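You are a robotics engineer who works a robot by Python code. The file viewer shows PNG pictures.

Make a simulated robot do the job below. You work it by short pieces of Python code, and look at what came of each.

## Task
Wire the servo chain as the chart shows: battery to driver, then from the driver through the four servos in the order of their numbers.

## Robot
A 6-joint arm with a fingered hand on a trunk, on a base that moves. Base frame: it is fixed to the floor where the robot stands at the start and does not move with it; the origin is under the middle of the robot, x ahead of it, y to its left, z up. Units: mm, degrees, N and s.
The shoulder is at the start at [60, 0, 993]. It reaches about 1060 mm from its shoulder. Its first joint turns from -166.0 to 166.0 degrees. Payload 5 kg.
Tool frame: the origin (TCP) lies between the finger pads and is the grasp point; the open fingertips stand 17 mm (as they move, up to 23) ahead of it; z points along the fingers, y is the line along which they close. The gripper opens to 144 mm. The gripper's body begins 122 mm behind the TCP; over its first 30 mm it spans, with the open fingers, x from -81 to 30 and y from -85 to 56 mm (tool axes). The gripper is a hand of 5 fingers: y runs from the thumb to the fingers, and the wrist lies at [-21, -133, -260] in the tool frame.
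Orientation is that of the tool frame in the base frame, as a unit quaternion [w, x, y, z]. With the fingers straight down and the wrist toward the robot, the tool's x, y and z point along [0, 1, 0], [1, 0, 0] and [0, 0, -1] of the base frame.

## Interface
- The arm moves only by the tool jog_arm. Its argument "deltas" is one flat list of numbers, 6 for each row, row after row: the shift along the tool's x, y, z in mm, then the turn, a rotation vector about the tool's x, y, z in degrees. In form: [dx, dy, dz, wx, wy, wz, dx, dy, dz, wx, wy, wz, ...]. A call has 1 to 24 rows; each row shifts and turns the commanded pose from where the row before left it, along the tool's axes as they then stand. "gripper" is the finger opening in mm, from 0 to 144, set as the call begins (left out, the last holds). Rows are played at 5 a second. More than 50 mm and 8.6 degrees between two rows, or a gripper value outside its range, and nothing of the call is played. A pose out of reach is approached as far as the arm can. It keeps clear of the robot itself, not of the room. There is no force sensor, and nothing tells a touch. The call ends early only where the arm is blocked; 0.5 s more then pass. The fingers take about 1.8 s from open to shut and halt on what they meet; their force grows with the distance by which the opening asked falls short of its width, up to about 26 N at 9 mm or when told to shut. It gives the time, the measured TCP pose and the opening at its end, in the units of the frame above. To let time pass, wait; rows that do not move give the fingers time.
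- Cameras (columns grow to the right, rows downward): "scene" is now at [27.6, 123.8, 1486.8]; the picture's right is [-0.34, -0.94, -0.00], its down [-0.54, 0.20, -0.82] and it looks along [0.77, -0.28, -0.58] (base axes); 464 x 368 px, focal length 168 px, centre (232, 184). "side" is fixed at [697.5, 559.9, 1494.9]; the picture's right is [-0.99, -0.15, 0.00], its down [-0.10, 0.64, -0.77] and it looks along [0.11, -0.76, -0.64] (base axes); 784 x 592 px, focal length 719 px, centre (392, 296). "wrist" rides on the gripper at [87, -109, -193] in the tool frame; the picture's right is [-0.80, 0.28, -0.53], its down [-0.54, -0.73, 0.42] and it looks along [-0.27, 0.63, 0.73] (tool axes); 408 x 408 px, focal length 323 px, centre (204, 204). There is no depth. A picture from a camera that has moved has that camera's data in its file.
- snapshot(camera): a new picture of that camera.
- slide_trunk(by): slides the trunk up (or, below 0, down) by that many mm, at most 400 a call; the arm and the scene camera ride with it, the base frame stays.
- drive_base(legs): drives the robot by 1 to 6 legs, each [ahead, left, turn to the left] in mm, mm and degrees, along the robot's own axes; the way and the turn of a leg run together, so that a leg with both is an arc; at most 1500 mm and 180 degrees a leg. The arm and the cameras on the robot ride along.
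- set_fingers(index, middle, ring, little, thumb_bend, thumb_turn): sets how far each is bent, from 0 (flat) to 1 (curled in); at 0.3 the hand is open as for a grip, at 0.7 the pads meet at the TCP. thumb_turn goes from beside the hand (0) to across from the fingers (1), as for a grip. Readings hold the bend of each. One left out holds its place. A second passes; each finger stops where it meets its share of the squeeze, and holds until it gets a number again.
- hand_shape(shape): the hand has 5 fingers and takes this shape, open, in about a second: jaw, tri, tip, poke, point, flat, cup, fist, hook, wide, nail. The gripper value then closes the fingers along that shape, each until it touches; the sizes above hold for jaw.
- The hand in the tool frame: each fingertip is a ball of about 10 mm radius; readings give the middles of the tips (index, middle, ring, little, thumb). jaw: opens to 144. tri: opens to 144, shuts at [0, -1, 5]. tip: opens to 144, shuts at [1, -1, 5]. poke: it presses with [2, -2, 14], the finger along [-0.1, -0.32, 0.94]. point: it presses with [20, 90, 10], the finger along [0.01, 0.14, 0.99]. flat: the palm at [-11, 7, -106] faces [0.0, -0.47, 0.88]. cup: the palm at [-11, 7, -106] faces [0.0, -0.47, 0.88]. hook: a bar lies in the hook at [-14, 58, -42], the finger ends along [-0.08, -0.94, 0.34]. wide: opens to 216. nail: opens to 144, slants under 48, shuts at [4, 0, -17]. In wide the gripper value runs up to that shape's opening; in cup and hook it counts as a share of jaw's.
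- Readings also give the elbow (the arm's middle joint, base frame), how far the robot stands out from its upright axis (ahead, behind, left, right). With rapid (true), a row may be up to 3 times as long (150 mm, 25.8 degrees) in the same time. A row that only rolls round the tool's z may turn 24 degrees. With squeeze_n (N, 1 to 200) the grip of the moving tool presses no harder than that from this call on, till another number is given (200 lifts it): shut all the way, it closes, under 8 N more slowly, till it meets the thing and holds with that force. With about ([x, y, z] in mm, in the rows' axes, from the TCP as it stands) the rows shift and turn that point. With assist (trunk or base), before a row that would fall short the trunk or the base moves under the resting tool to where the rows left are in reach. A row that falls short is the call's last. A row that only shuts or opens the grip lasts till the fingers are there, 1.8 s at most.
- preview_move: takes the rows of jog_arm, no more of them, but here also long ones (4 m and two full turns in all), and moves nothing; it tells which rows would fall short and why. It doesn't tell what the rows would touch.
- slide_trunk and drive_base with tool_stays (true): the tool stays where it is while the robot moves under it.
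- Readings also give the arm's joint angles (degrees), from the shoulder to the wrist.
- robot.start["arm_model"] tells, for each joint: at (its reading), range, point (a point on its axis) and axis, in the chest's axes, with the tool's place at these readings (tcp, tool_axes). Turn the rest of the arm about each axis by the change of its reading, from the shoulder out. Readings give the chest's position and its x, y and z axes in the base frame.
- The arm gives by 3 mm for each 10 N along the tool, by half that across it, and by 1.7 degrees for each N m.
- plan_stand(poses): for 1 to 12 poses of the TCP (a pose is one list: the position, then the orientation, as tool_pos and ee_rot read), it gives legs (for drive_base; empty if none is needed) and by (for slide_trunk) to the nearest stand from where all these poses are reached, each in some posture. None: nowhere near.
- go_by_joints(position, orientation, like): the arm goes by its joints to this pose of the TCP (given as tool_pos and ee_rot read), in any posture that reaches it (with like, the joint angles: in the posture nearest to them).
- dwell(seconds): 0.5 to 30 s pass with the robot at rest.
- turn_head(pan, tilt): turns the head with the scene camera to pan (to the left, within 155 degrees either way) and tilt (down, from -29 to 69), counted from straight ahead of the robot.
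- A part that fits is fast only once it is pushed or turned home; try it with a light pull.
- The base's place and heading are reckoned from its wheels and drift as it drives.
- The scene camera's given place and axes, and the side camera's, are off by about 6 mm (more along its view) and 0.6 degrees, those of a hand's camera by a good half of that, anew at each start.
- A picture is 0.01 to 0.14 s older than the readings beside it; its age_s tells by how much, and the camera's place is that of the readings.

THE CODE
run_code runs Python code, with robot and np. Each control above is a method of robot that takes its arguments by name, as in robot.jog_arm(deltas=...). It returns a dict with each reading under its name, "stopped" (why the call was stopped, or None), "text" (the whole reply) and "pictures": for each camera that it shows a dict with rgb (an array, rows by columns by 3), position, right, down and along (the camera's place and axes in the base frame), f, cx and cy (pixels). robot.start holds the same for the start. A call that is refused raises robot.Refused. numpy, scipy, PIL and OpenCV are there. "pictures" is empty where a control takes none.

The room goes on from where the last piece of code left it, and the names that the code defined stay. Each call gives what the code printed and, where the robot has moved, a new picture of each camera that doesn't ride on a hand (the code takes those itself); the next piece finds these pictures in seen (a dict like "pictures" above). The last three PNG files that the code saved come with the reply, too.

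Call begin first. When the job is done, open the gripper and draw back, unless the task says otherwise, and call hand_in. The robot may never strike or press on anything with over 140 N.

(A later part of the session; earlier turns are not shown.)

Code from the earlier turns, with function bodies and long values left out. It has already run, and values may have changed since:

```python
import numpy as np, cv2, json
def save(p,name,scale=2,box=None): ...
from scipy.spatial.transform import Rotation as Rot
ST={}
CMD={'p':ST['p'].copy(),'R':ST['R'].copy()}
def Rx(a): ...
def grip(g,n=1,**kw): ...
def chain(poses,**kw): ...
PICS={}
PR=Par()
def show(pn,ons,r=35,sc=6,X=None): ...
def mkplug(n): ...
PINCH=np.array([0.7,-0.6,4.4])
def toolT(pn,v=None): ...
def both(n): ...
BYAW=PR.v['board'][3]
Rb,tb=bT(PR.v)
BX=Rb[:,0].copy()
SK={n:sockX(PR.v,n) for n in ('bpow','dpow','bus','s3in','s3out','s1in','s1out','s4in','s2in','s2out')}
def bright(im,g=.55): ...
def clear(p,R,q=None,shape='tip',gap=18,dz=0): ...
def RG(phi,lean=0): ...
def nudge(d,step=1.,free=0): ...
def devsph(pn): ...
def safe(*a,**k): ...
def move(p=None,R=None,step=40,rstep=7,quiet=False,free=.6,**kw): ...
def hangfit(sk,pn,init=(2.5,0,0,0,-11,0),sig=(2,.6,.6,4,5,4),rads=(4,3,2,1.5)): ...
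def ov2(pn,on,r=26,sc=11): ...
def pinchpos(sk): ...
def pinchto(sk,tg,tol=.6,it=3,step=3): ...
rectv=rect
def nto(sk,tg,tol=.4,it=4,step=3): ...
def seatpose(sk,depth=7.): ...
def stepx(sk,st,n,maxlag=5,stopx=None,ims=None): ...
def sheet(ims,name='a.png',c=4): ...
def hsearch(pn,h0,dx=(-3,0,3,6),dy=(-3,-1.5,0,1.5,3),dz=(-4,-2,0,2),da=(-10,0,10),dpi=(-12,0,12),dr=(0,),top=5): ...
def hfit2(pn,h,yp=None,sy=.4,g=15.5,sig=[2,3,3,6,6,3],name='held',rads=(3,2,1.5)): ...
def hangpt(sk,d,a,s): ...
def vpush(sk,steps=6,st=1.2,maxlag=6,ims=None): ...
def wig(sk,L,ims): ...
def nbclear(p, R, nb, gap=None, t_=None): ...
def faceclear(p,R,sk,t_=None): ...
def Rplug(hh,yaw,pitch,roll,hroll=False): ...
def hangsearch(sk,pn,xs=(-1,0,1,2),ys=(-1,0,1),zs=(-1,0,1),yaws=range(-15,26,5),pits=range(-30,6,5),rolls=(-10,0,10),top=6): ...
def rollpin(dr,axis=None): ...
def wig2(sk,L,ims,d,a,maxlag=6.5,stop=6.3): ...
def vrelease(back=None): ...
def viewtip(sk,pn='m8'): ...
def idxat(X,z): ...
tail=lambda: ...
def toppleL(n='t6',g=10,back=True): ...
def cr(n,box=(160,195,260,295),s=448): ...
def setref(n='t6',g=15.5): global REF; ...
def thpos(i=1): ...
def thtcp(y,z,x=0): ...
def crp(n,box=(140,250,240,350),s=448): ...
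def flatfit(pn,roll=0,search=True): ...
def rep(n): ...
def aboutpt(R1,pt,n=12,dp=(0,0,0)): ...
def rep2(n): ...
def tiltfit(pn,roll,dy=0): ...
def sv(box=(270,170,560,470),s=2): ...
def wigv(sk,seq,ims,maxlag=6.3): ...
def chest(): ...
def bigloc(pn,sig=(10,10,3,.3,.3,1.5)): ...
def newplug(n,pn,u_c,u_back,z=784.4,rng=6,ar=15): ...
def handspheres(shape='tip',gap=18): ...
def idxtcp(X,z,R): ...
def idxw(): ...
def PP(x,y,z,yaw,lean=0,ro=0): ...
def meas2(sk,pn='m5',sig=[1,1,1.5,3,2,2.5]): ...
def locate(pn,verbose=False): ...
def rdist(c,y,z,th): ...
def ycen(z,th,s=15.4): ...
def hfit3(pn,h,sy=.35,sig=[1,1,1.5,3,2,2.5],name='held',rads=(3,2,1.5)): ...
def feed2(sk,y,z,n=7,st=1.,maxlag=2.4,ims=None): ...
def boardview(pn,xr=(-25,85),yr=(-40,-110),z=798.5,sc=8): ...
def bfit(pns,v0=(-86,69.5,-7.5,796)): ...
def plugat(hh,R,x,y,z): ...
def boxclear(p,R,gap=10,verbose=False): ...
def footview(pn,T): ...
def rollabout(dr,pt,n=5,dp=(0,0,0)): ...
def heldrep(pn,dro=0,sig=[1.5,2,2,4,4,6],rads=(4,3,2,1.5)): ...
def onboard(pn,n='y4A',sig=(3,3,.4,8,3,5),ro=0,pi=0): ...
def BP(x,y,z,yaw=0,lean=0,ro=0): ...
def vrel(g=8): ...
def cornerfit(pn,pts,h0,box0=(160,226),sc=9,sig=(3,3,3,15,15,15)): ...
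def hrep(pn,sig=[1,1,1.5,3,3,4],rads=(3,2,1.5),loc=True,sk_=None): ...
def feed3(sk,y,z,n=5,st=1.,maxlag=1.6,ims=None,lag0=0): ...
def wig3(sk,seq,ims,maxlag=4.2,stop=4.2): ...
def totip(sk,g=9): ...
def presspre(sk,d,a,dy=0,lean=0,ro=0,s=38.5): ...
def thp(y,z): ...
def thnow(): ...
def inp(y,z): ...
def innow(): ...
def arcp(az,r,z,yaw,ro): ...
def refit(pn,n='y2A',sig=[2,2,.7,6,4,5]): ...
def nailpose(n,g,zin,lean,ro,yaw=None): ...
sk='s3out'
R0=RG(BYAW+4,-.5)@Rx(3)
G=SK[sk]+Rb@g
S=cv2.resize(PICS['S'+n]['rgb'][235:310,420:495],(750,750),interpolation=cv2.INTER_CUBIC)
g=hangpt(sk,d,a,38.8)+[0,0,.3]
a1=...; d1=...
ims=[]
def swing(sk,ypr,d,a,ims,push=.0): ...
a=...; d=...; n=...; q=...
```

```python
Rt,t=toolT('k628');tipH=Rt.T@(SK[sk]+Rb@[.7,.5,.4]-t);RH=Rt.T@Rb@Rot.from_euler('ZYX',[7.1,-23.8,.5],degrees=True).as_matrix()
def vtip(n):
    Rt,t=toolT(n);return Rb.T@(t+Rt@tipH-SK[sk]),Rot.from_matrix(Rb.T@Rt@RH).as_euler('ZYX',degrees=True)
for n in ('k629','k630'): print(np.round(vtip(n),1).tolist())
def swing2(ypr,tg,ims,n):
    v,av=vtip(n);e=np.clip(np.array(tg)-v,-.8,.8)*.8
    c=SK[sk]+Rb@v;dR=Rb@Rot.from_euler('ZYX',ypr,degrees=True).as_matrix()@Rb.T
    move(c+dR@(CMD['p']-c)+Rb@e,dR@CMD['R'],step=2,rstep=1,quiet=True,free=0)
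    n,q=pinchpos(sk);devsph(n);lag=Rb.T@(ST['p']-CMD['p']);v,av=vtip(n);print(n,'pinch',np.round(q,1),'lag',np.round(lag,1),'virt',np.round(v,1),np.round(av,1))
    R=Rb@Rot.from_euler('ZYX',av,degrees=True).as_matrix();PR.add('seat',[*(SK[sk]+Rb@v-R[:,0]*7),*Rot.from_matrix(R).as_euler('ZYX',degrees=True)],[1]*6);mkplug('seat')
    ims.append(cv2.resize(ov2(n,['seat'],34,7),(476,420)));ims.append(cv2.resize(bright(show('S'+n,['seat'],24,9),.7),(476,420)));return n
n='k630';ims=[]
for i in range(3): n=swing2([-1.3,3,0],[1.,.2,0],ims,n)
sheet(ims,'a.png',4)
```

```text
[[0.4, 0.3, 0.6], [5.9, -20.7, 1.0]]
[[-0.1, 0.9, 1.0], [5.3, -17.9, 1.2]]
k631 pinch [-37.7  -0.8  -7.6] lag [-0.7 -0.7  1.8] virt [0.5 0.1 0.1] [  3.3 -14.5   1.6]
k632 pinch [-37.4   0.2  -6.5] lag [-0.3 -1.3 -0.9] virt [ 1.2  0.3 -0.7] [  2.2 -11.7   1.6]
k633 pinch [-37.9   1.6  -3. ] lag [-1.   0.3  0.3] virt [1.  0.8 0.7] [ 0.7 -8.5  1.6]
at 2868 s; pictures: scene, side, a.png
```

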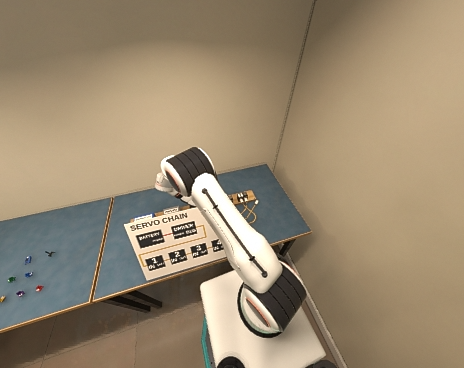

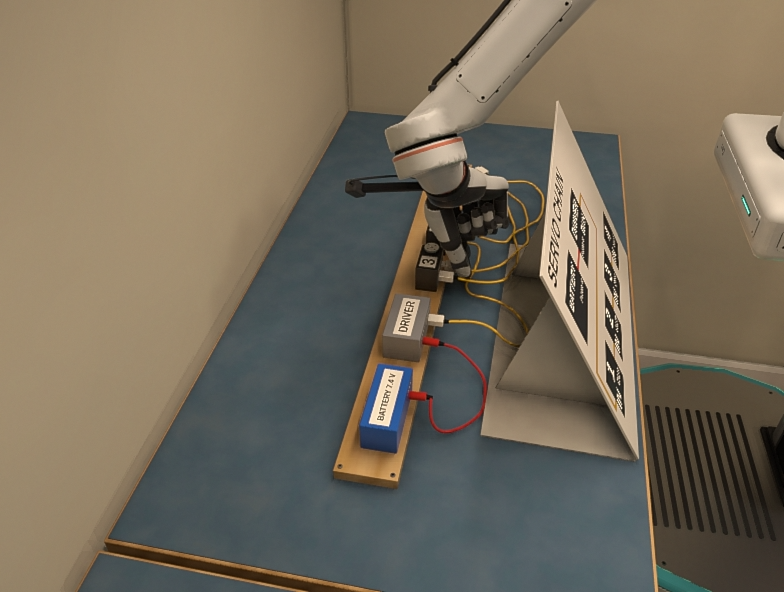

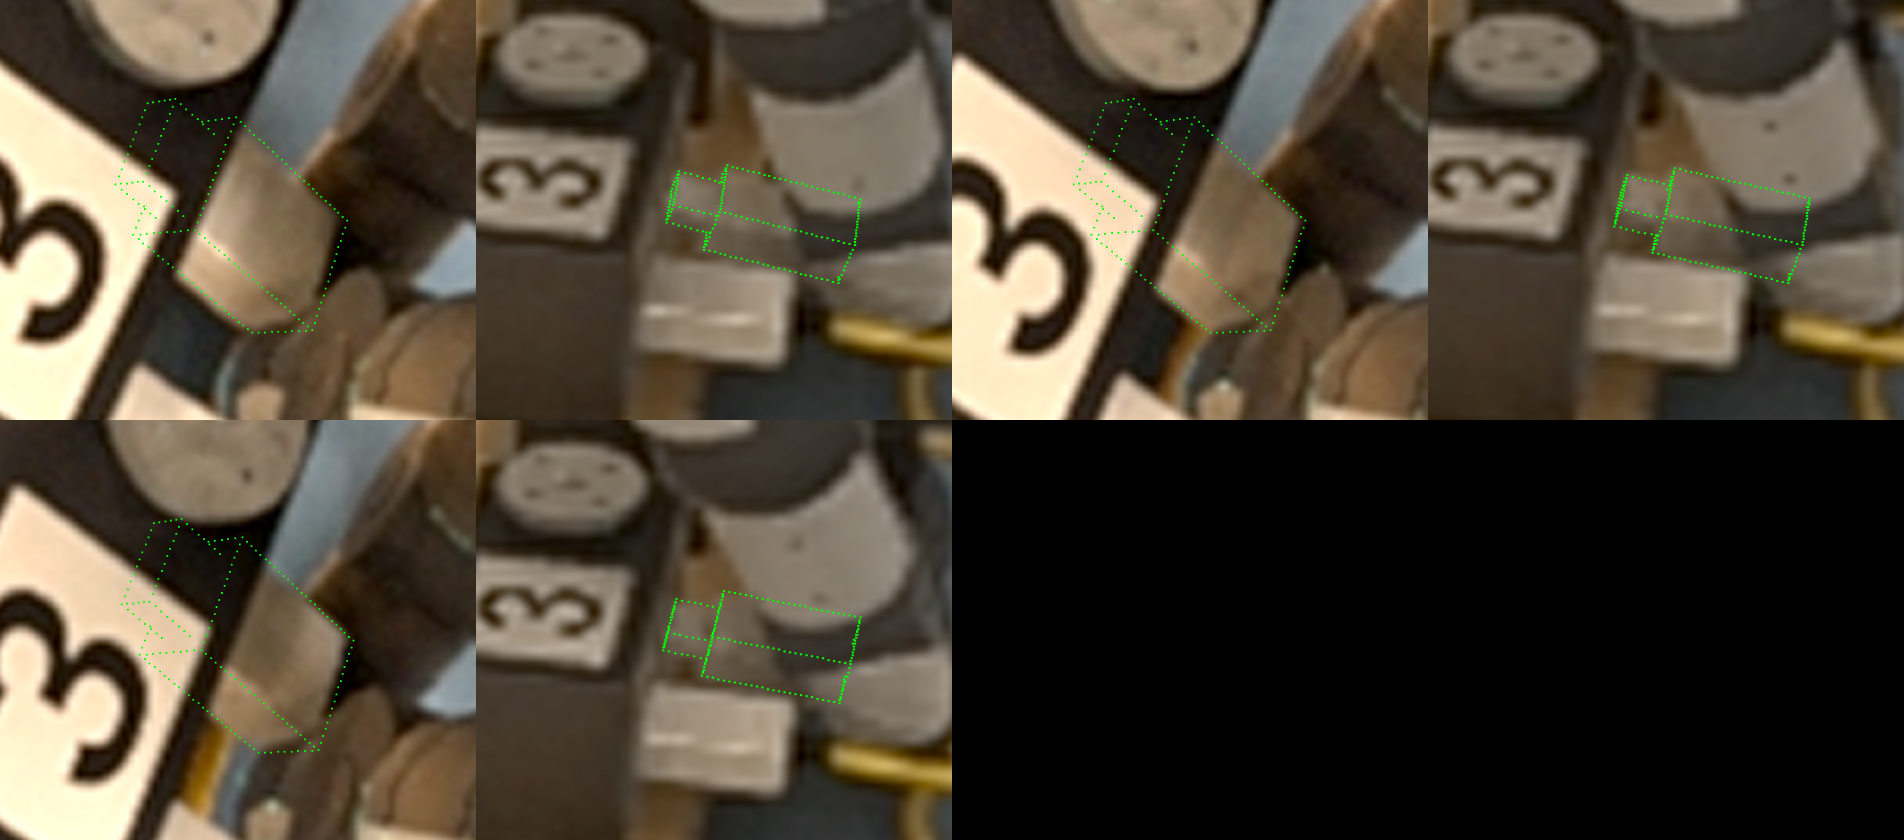

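```python
ims=[]
n=swing2([-.3,2.5,0],[1.8,.1,0],ims,n)
print(clear(CMD['p']+BX*6,CMD['R'],None,'tip',1),nbclear(CMD['p']+BX*5,CMD['R'],'s3in'))
for i in range(3):
    v,av=vtip(n);n=swing2([0,.7,0],[v[0]+1.2,.1,0.1],ims,n)
    if (Rb.T@(ST['p']-CMD['p']))[0]<-2.6: break
sheet(ims,'a.png',4)
```

```text
k634 pinch [-37.6   0.7  -2.1] lag [-1.   0.4  0.2] virt [ 1.4 -0.2 -0.1] [ 0.5 -6.1  1.6]
{'chart': 47, 'dev': 9, 'table': 23, 'wall': 145, 'rwall': 485} -0.1
k635 pinch [-37.4   0.8  -1.4] lag [-1.9 -1.7  0.3] virt [ 1.6 -0.2  0.1] [ 0.4 -5.4  1.7]
k636 pinch [-36.9   0.9  -2. ] lag [-2.7 -0.7 -0.3] virt [ 2.1 -0.2 -0.9] [ 0.3 -4.8  1.8]
at 2870 s; pictures: scene, side, a.png
```

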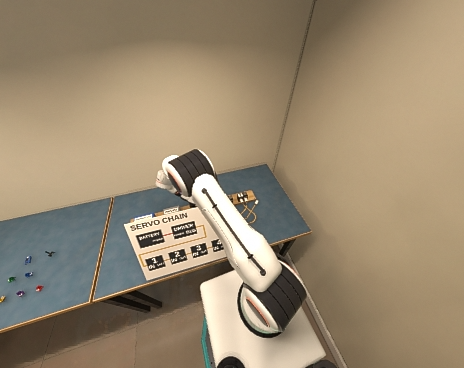

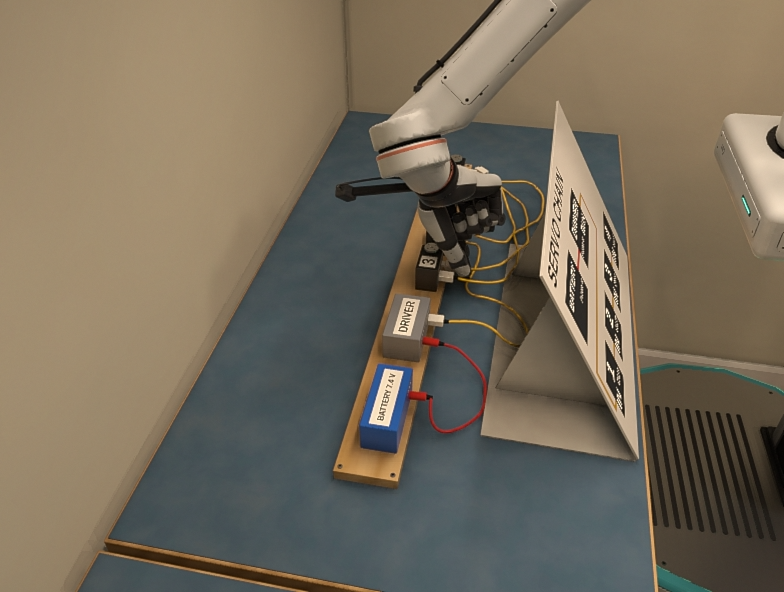

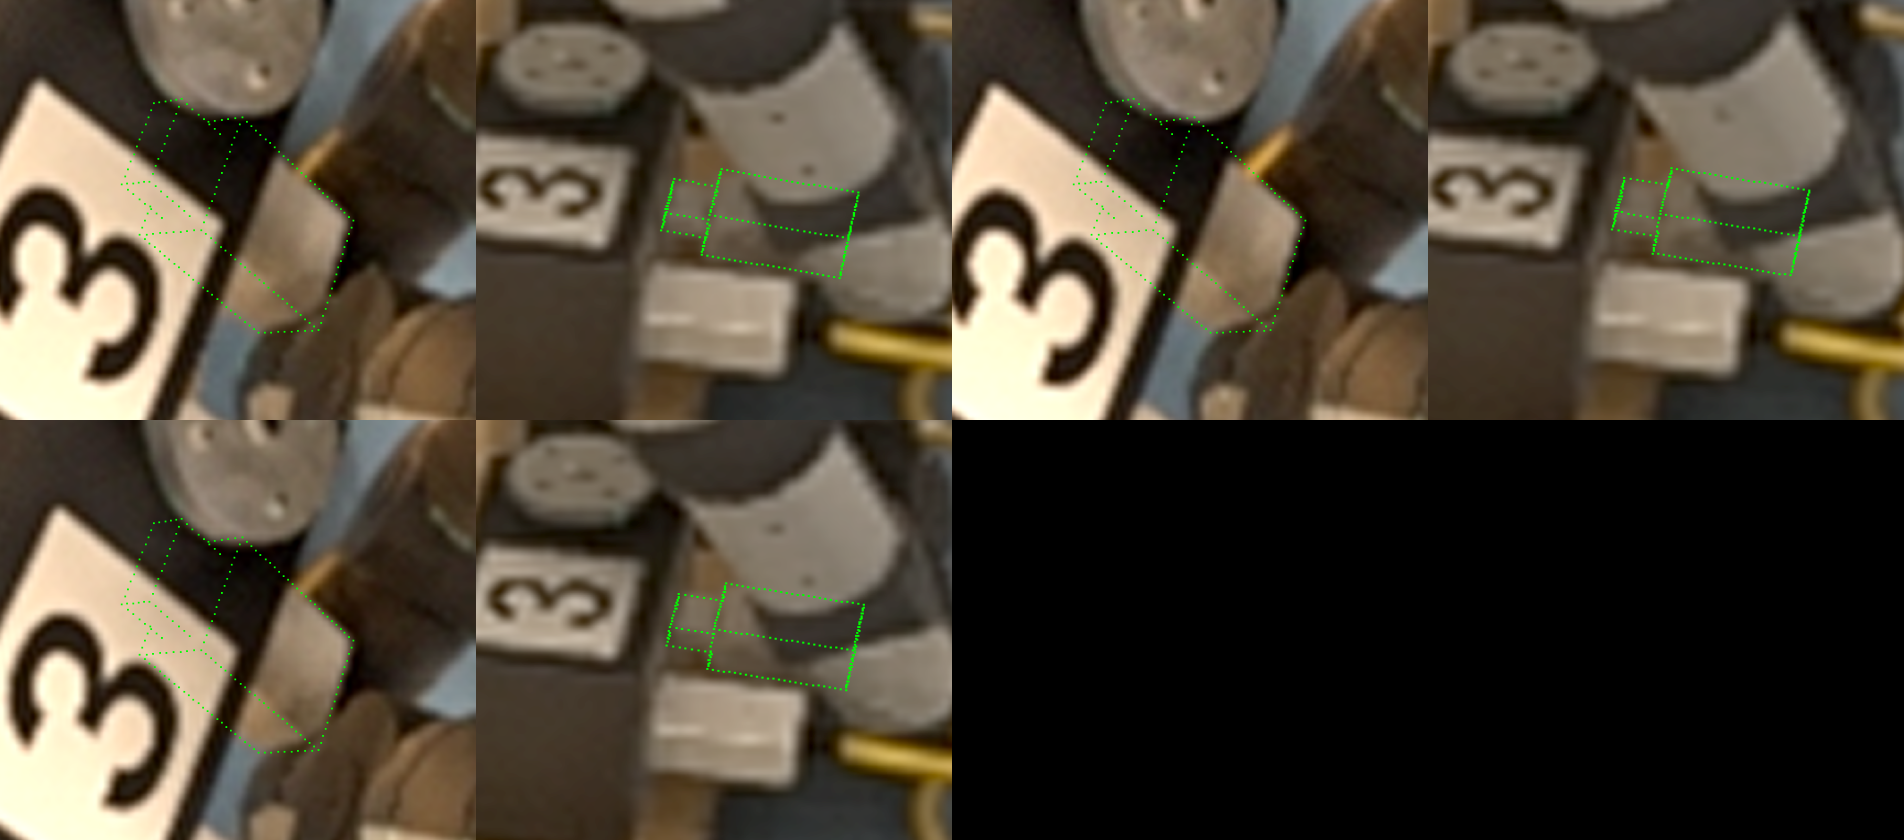

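```python
def wig4(L,ims,maxlag=6.,stop=7.2):
    for dd in L:
        dd=list(dd)
        if -(Rb.T@(ST['p']-CMD['p']))[0]>maxlag-1: dd[0]=min(dd[0],0)
        nudge(dd,1);n,q=pinchpos(sk);devsph(n);lag=Rb.T@(ST['p']-CMD['p']);v,av=vtip(n);print(n,dd,'pinch',np.round(q,1),'lag',np.round(lag,1),'virt',np.round(v,1),np.round(av,1))
        ims.append(rectv(n,sk))
        if v[0]>stop: break
    return n
ims=[];n=wig4([[.5,0,1.2],[.7,-.6,1.],[.7,.5,.8],[.7,-.4,0]],ims);sheet(ims,'a.png',4)
```

```text
k637 [0.5, 0, 1.2] pinch [-36.7   0.3  -0.6] lag [-3.  -0.9 -1.4] virt [ 2.3 -0.8  0.5] [ 0.3 -4.7  1.8]
k638 [0.7, -0.6, 1.0] pinch [-36.5  -0.2   0.2] lag [-2.6 -1.6 -0.9] virt [ 2.5 -1.3  1.3] [ 0.3 -4.7  1.8]
k639 [0.7, 0.5, 0.8] pinch [-36.    0.2   0.7] lag [-2.8 -0.7 -1.8] virt [ 3.  -0.9  1.7] [ 0.3 -4.7  1.8]
k640 [0.7, -0.4, 0] pinch [-36.    0.2   0.7] lag [-3.5 -0.4 -1.8] virt [ 3.  -0.9  1.7] [ 0.3 -4.6  1.7]
at 2873 s; pictures: scene, side, a.png
```

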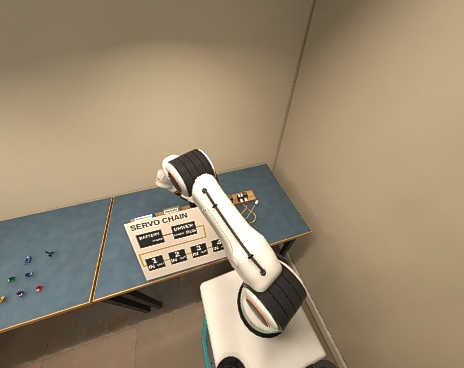

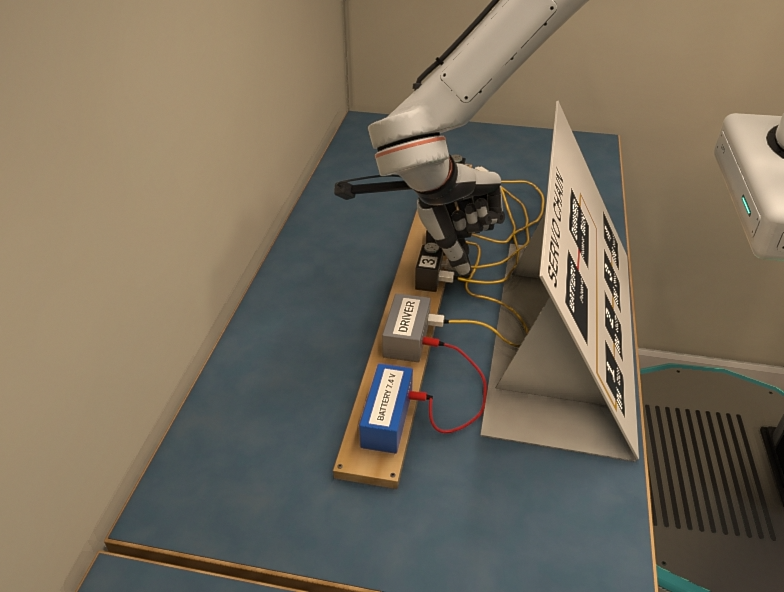

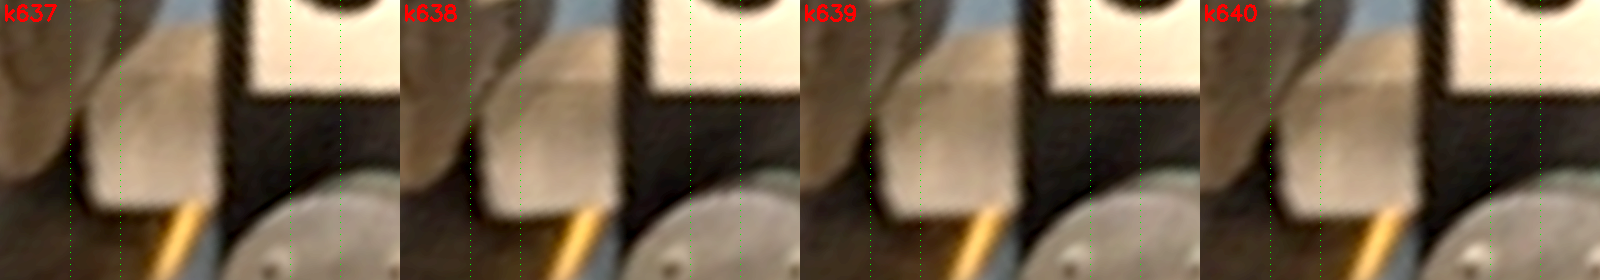

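```python
ims=[];n=wig4([[.5,1.,0],[.7,1.,-.3],[.7,.3,.3],[.7,-.5,-.5]],ims,maxlag=6.3);sheet(ims,'a.png',4)
```

```text
k641 [0.5, 1.0, 0] pinch [-35.1   0.5   1.2] lag [-3.5 -1.4  0.3] virt [ 3.9 -0.6  2.2] [ 0.3 -4.6  1.8]
k642 [0.7, 1.0, -0.3] pinch [-34.9   0.8   0.5] lag [-3.1 -2.2 -0.7] virt [ 4.1 -0.4  1.5] [ 0.2 -4.7  1.7]
k643 [0.7, 0.3, 0.3] pinch [-34.6   1.2   0.6] lag [-3.3 -2.3 -0.7] virt [ 4.4 -0.   1.6] [ 0.2 -4.7  1.8]
k644 [0.7, -0.5, -0.5] pinch [-34.2   1.2   0.1] lag [-5.  -1.6 -2. ] virt [4.7 0.  1. ] [ 0.2 -4.6  1.7]
at 2875 s; pictures: scene, side, a.png
```

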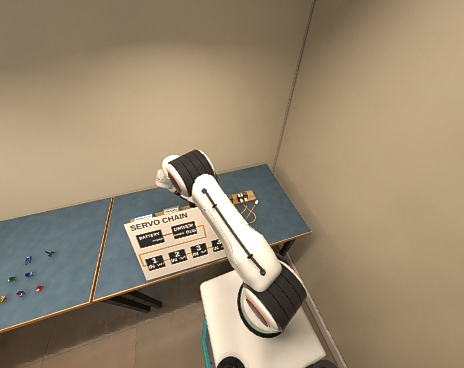

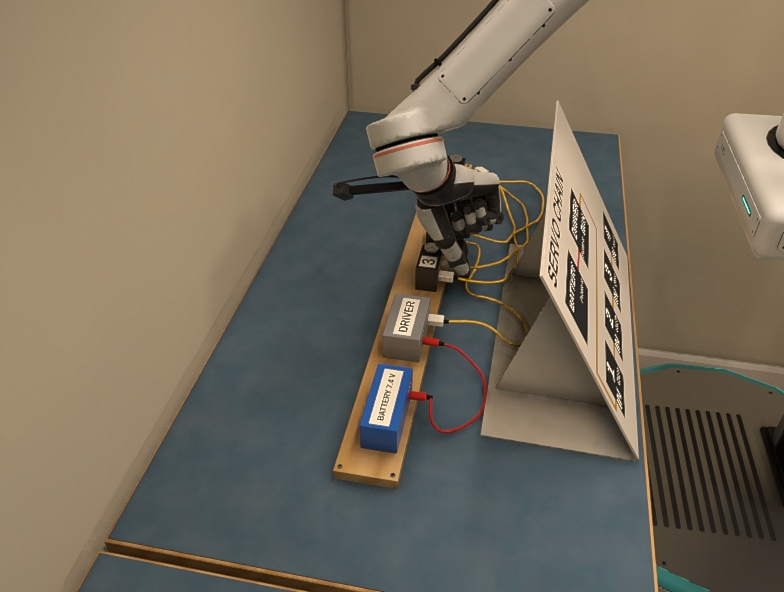

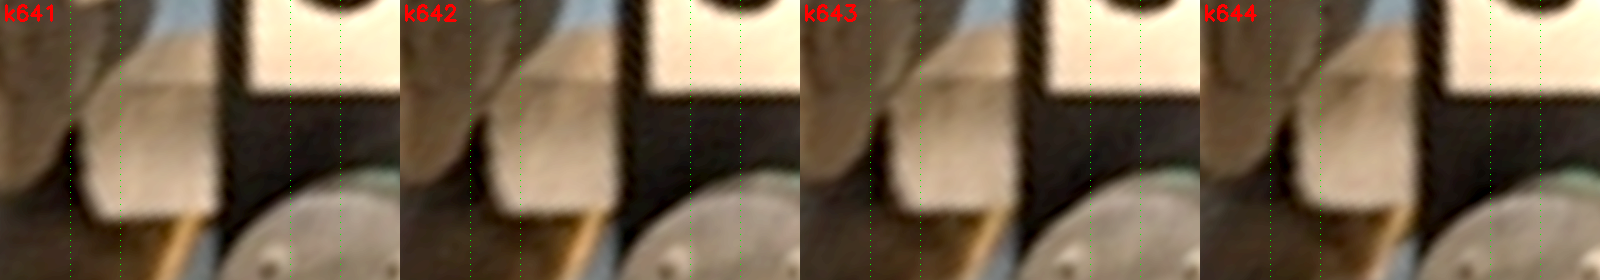

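```python
ims=[];n=wig4([[.6,.8,.6],[.6,-1.2,0],[.6,0,-1.2],[.6,1,0],[.6,0,1.],[.6,-1,0],[.5,0,-1.],[.5,.6,.3]],ims,maxlag=6.5,stop=7.6);sheet(ims,'a.png',4)
```

```text
k645 [0.6, 0.8, 0.6] pinch [-34.    1.4   0.9] lag [-5.8 -3.3  0.1] virt [5.  0.2 1.9] [ 0.1 -4.6  1.7]
k646 [0, -1.2, 0] pinch [-33.9   0.9   1.3] lag [-4.2 -2.2 -0.7] virt [ 5.1 -0.3  2.2] [ 0.2 -4.6  1.7]
k647 [0.6, 0, -1.2] pinch [-33.5   1.    0.3] lag [-5.7 -1.  -1. ] virt [ 5.4 -0.2  1.3] [ 0.1 -4.6  1.7]
k648 [0, 1, 0] pinch [-32.6   1.8   0.1] lag [-3.6 -0.8  0.3] virt [6.4 0.5 1.1] [ 0.1 -4.6  1.7]
k649 [0.6, 0, 1.0] pinch [-31.3   1.5   0.8] lag [-2.3 -2.3  0.8] virt [7.7 0.3 1.8] [ 0.2 -4.7  1.7]
at 2878 s; pictures: scene, side, a.png
```

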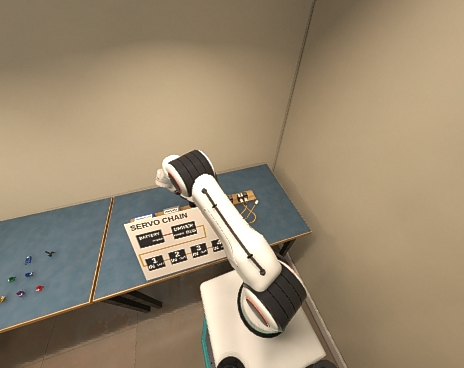

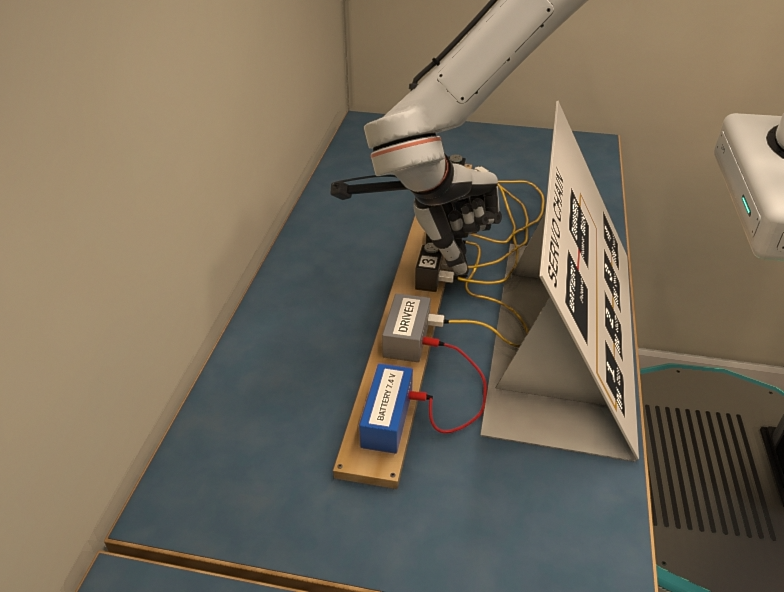

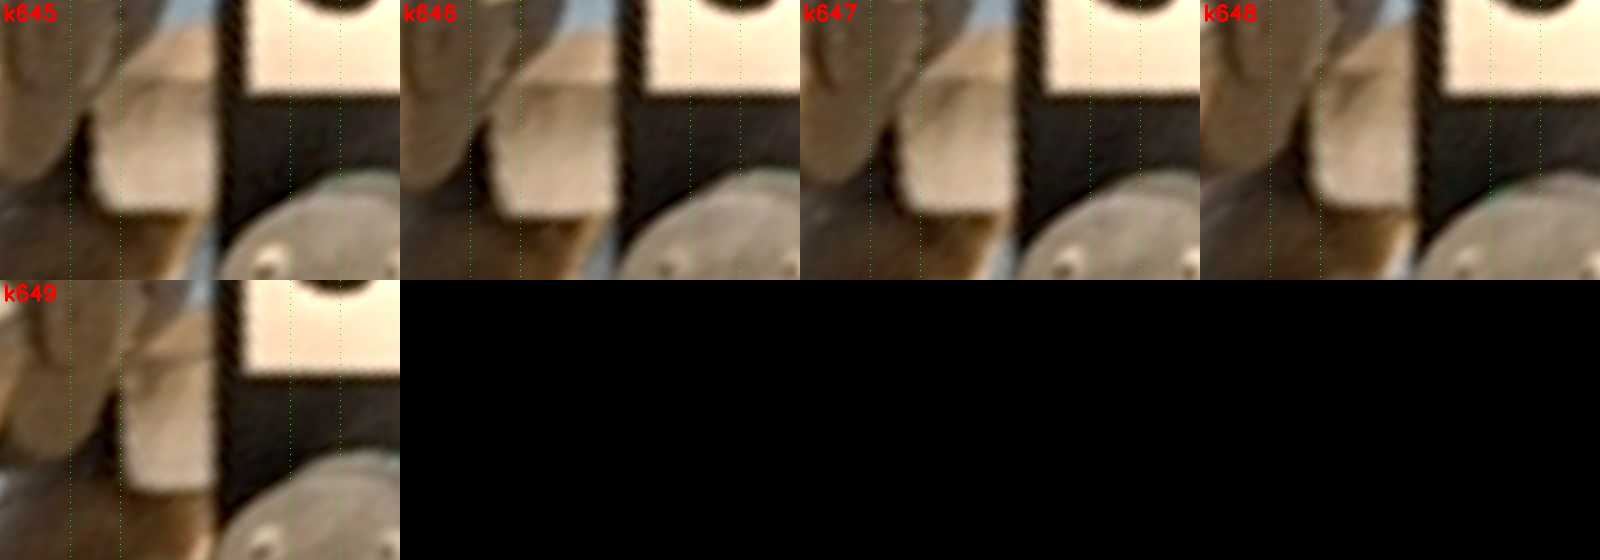

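```python
ims=[];n=wig4([[1.,-.8,-.3],[.8,-.4,0]],ims,maxlag=5.5,stop=99);sheet(ims,'b.png',4)
vrel(8)
R=RG(BYAW,8);safe([(SK[sk]+Rb@[-38,0,36]-R@PINCH,R)],cl=3,step=6,rstep=2)
viewtip(sk,'n6');devsph('n6')
d,a=hangfit(sk,'n6',(6.8,0,0,0,0,0));im1=ov2('n6',['seat'],30,7);_=hangfit('s3in','n6',(6.8,0,0,0,0,0));im2=ov2('n6',['seat'],30,7)
sheet([im1,im2],'a.png',2);save(PICS['n6']['rgb'],'c.png',2)
```

```text
k650 [1.0, -0.8, -0.3] pinch [-30.6   1.1   0.5] lag [-2.3 -0.6 -1.2] virt [ 8.3 -0.1  1.5] [ 0.2 -4.6  1.8]
k651 [0.8, -0.4, 0] pinch [-30.4   0.5   0.8] lag [-4.8 -2.4 -0.5] virt [ 8.6 -0.7  1.9] [ 0.2 -4.7  1.8]
at [ 711.  -331.   857.7] err [-1.3  0.3  0. ] [-0.1  0.3 -0. ] gap 11.2 J [-25.5, 44.8, 0.0, 93.4, -54.4, 83.9, 109.2]
at [ 703.2 -331.3  857. ] err [-0.6 -0.5 -0.6] [-0.1  0.  -0. ] gap 11.2 J [-27.5, 40.8, 0.0, 101.1, -55.9, 75.9, 121.5]
  s3out n6 tip [7.1, 0.4, 0.1] ang [2.6, -0.7, 0.5] +- [0.3, 0.3, 0.5, 1.6, 3.2, 1.3]
  s3in n6 tip [6.9, -0.2, 0.2] ang [-2.3, -3.5, 3.0] +- [0.3, 0.3, 0.6, 1.2, 3.2, 1.1]
at 2887 s; pictures: scene, side, b.png, a.png, c.png
```

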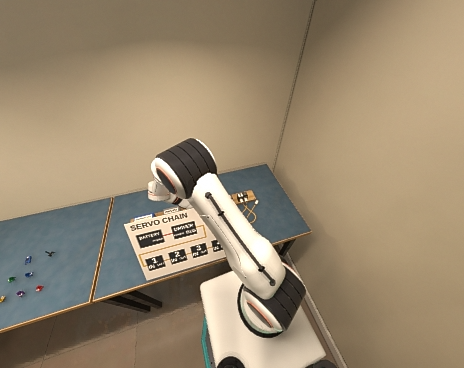

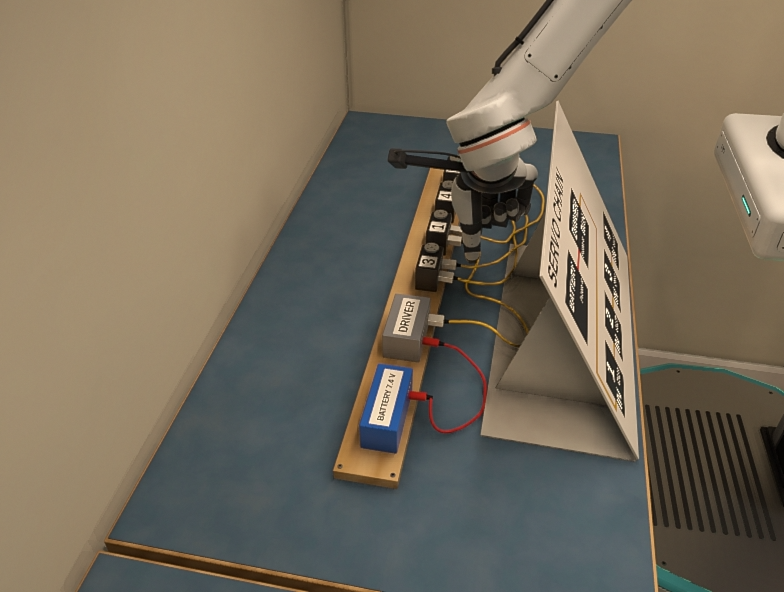

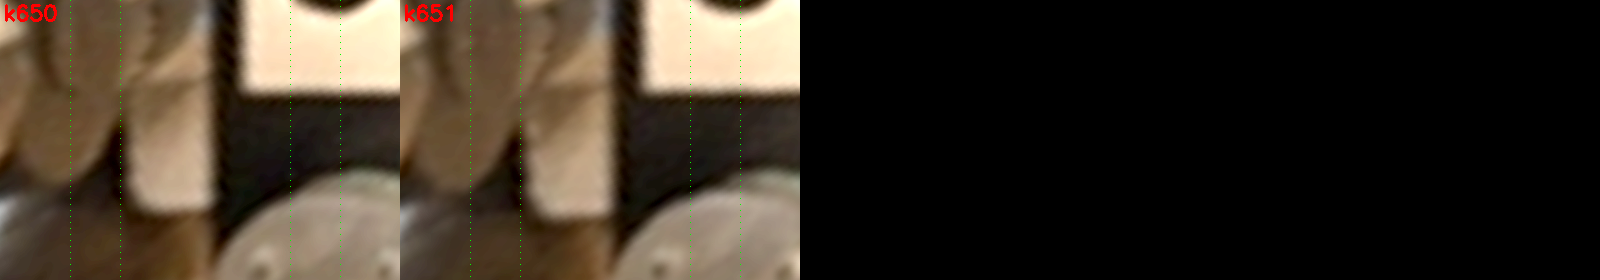

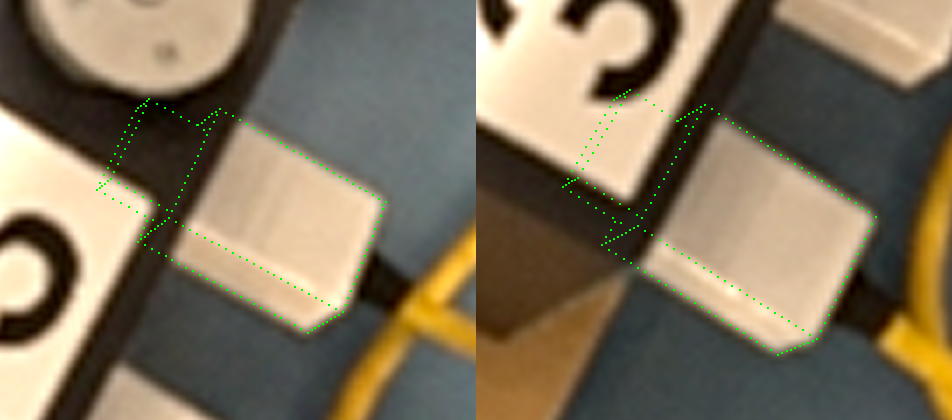

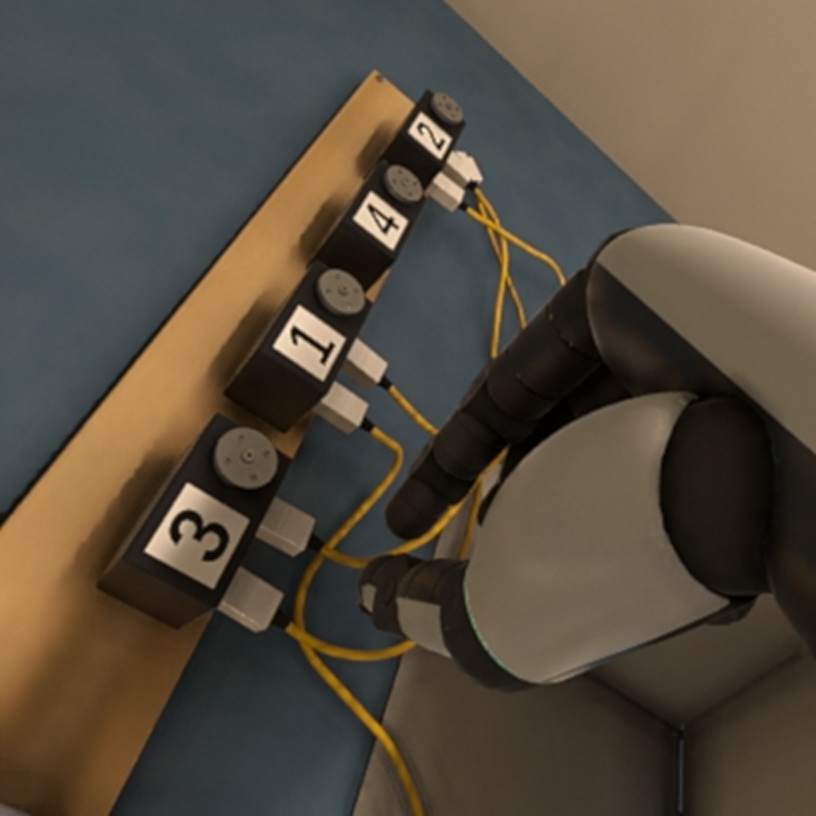

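```python
P1=PP(722,-340,900,BYAW,3);P2=PP(720,-480,910,BYAW,3);P3=PP(715,-600,910,-10,3)
print(chain([P1,P2,P3]))
```

```text
[({'chart': 16, 'dev': 36, 'table': 78, 'wall': 195, 'rwall': 481, 'jump': 3, 'err': np.float64(0.0), 'j6': 78}, array([-25.3,  37.9,   0. ,  97.4, -56.7,  82.9, 112. ])), ({'chart': 29, 'dev': 52, 'table': 111, 'wall': 189, 'rwall': 342, 'jump': 2, 'err': np.float64(0.0), 'j6': 73}, array([-11.2,  31.4,   0. , 107.1, -60.7,  72.7, 109.2])), ({'chart': 46, 'dev': 58, 'table': 119, 'wall': 174, 'rwall': 221, 'jump': 3, 'err': np.float64(0.0), 'j6': 69}, array([  2.2,  31.6,   0. , 106.7, -62.6,  69.1, 106.5]))]
at 2887 s; pictures: none, as the robot has not moved
```

```python
safe([P1,P2],cl=4,step=15,rstep=3);both('o1');locate('o1')
safe([P3],cl=4,step=15,rstep=3);both('o2');locate('o2')
P4=PP(690,-690,900,-30,3);print(chain([P4]));safe([P4],cl=4,step=15,rstep=3);both('o3');locate('o3')
sheet([cv2.resize(bright(PICS[n]['rgb'],.8),None,fx=2.4,fy=2.4,interpolation=cv2.INTER_CUBIC) for n in ('o1','o2')],'a.png',2)
save(bright(PICS['o3']['rgb'],.8),'b.png',2.5)
save(PICS['So3']['rgb'],'c.png',6,(400,140,580,370))
```

```text
at [ 721.4 -478.9  914.3] err [ 1.9  1.7 -0.1] [0.2 0.2 0.1] gap 11.2 J [-11.2, 31.4, 0.0, 106.8, -60.5, 72.9, 108.6]
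at [ 712.2 -601.2  915. ] err [-2.2 -0.7  0.6] [-0.3  0.   0.3] gap 11.2 J [2.1, 31.2, 0.0, 107.3, -63.0, 69.0, 106.7]
[({'chart': 118, 'dev': 57, 'table': 109, 'wall': 165, 'rwall': 134, 'jump': 3, 'err': np.float64(0.0), 'j6': 71}, array([ 12.8,  36.6,   0. ,  99.7, -60. ,  76.2, 108. ]))]
at [ 689.8 -692.   905.3] err [ 0.5 -1.7  0.9] [ 0.2  0.4 -0. ] gap 11.2 J [12.9, 36.7, 0.0, 99.5, -59.7, 76.6, 107.4]
at 2896 s; pictures: scene, side, a.png, b.png, c.png
```

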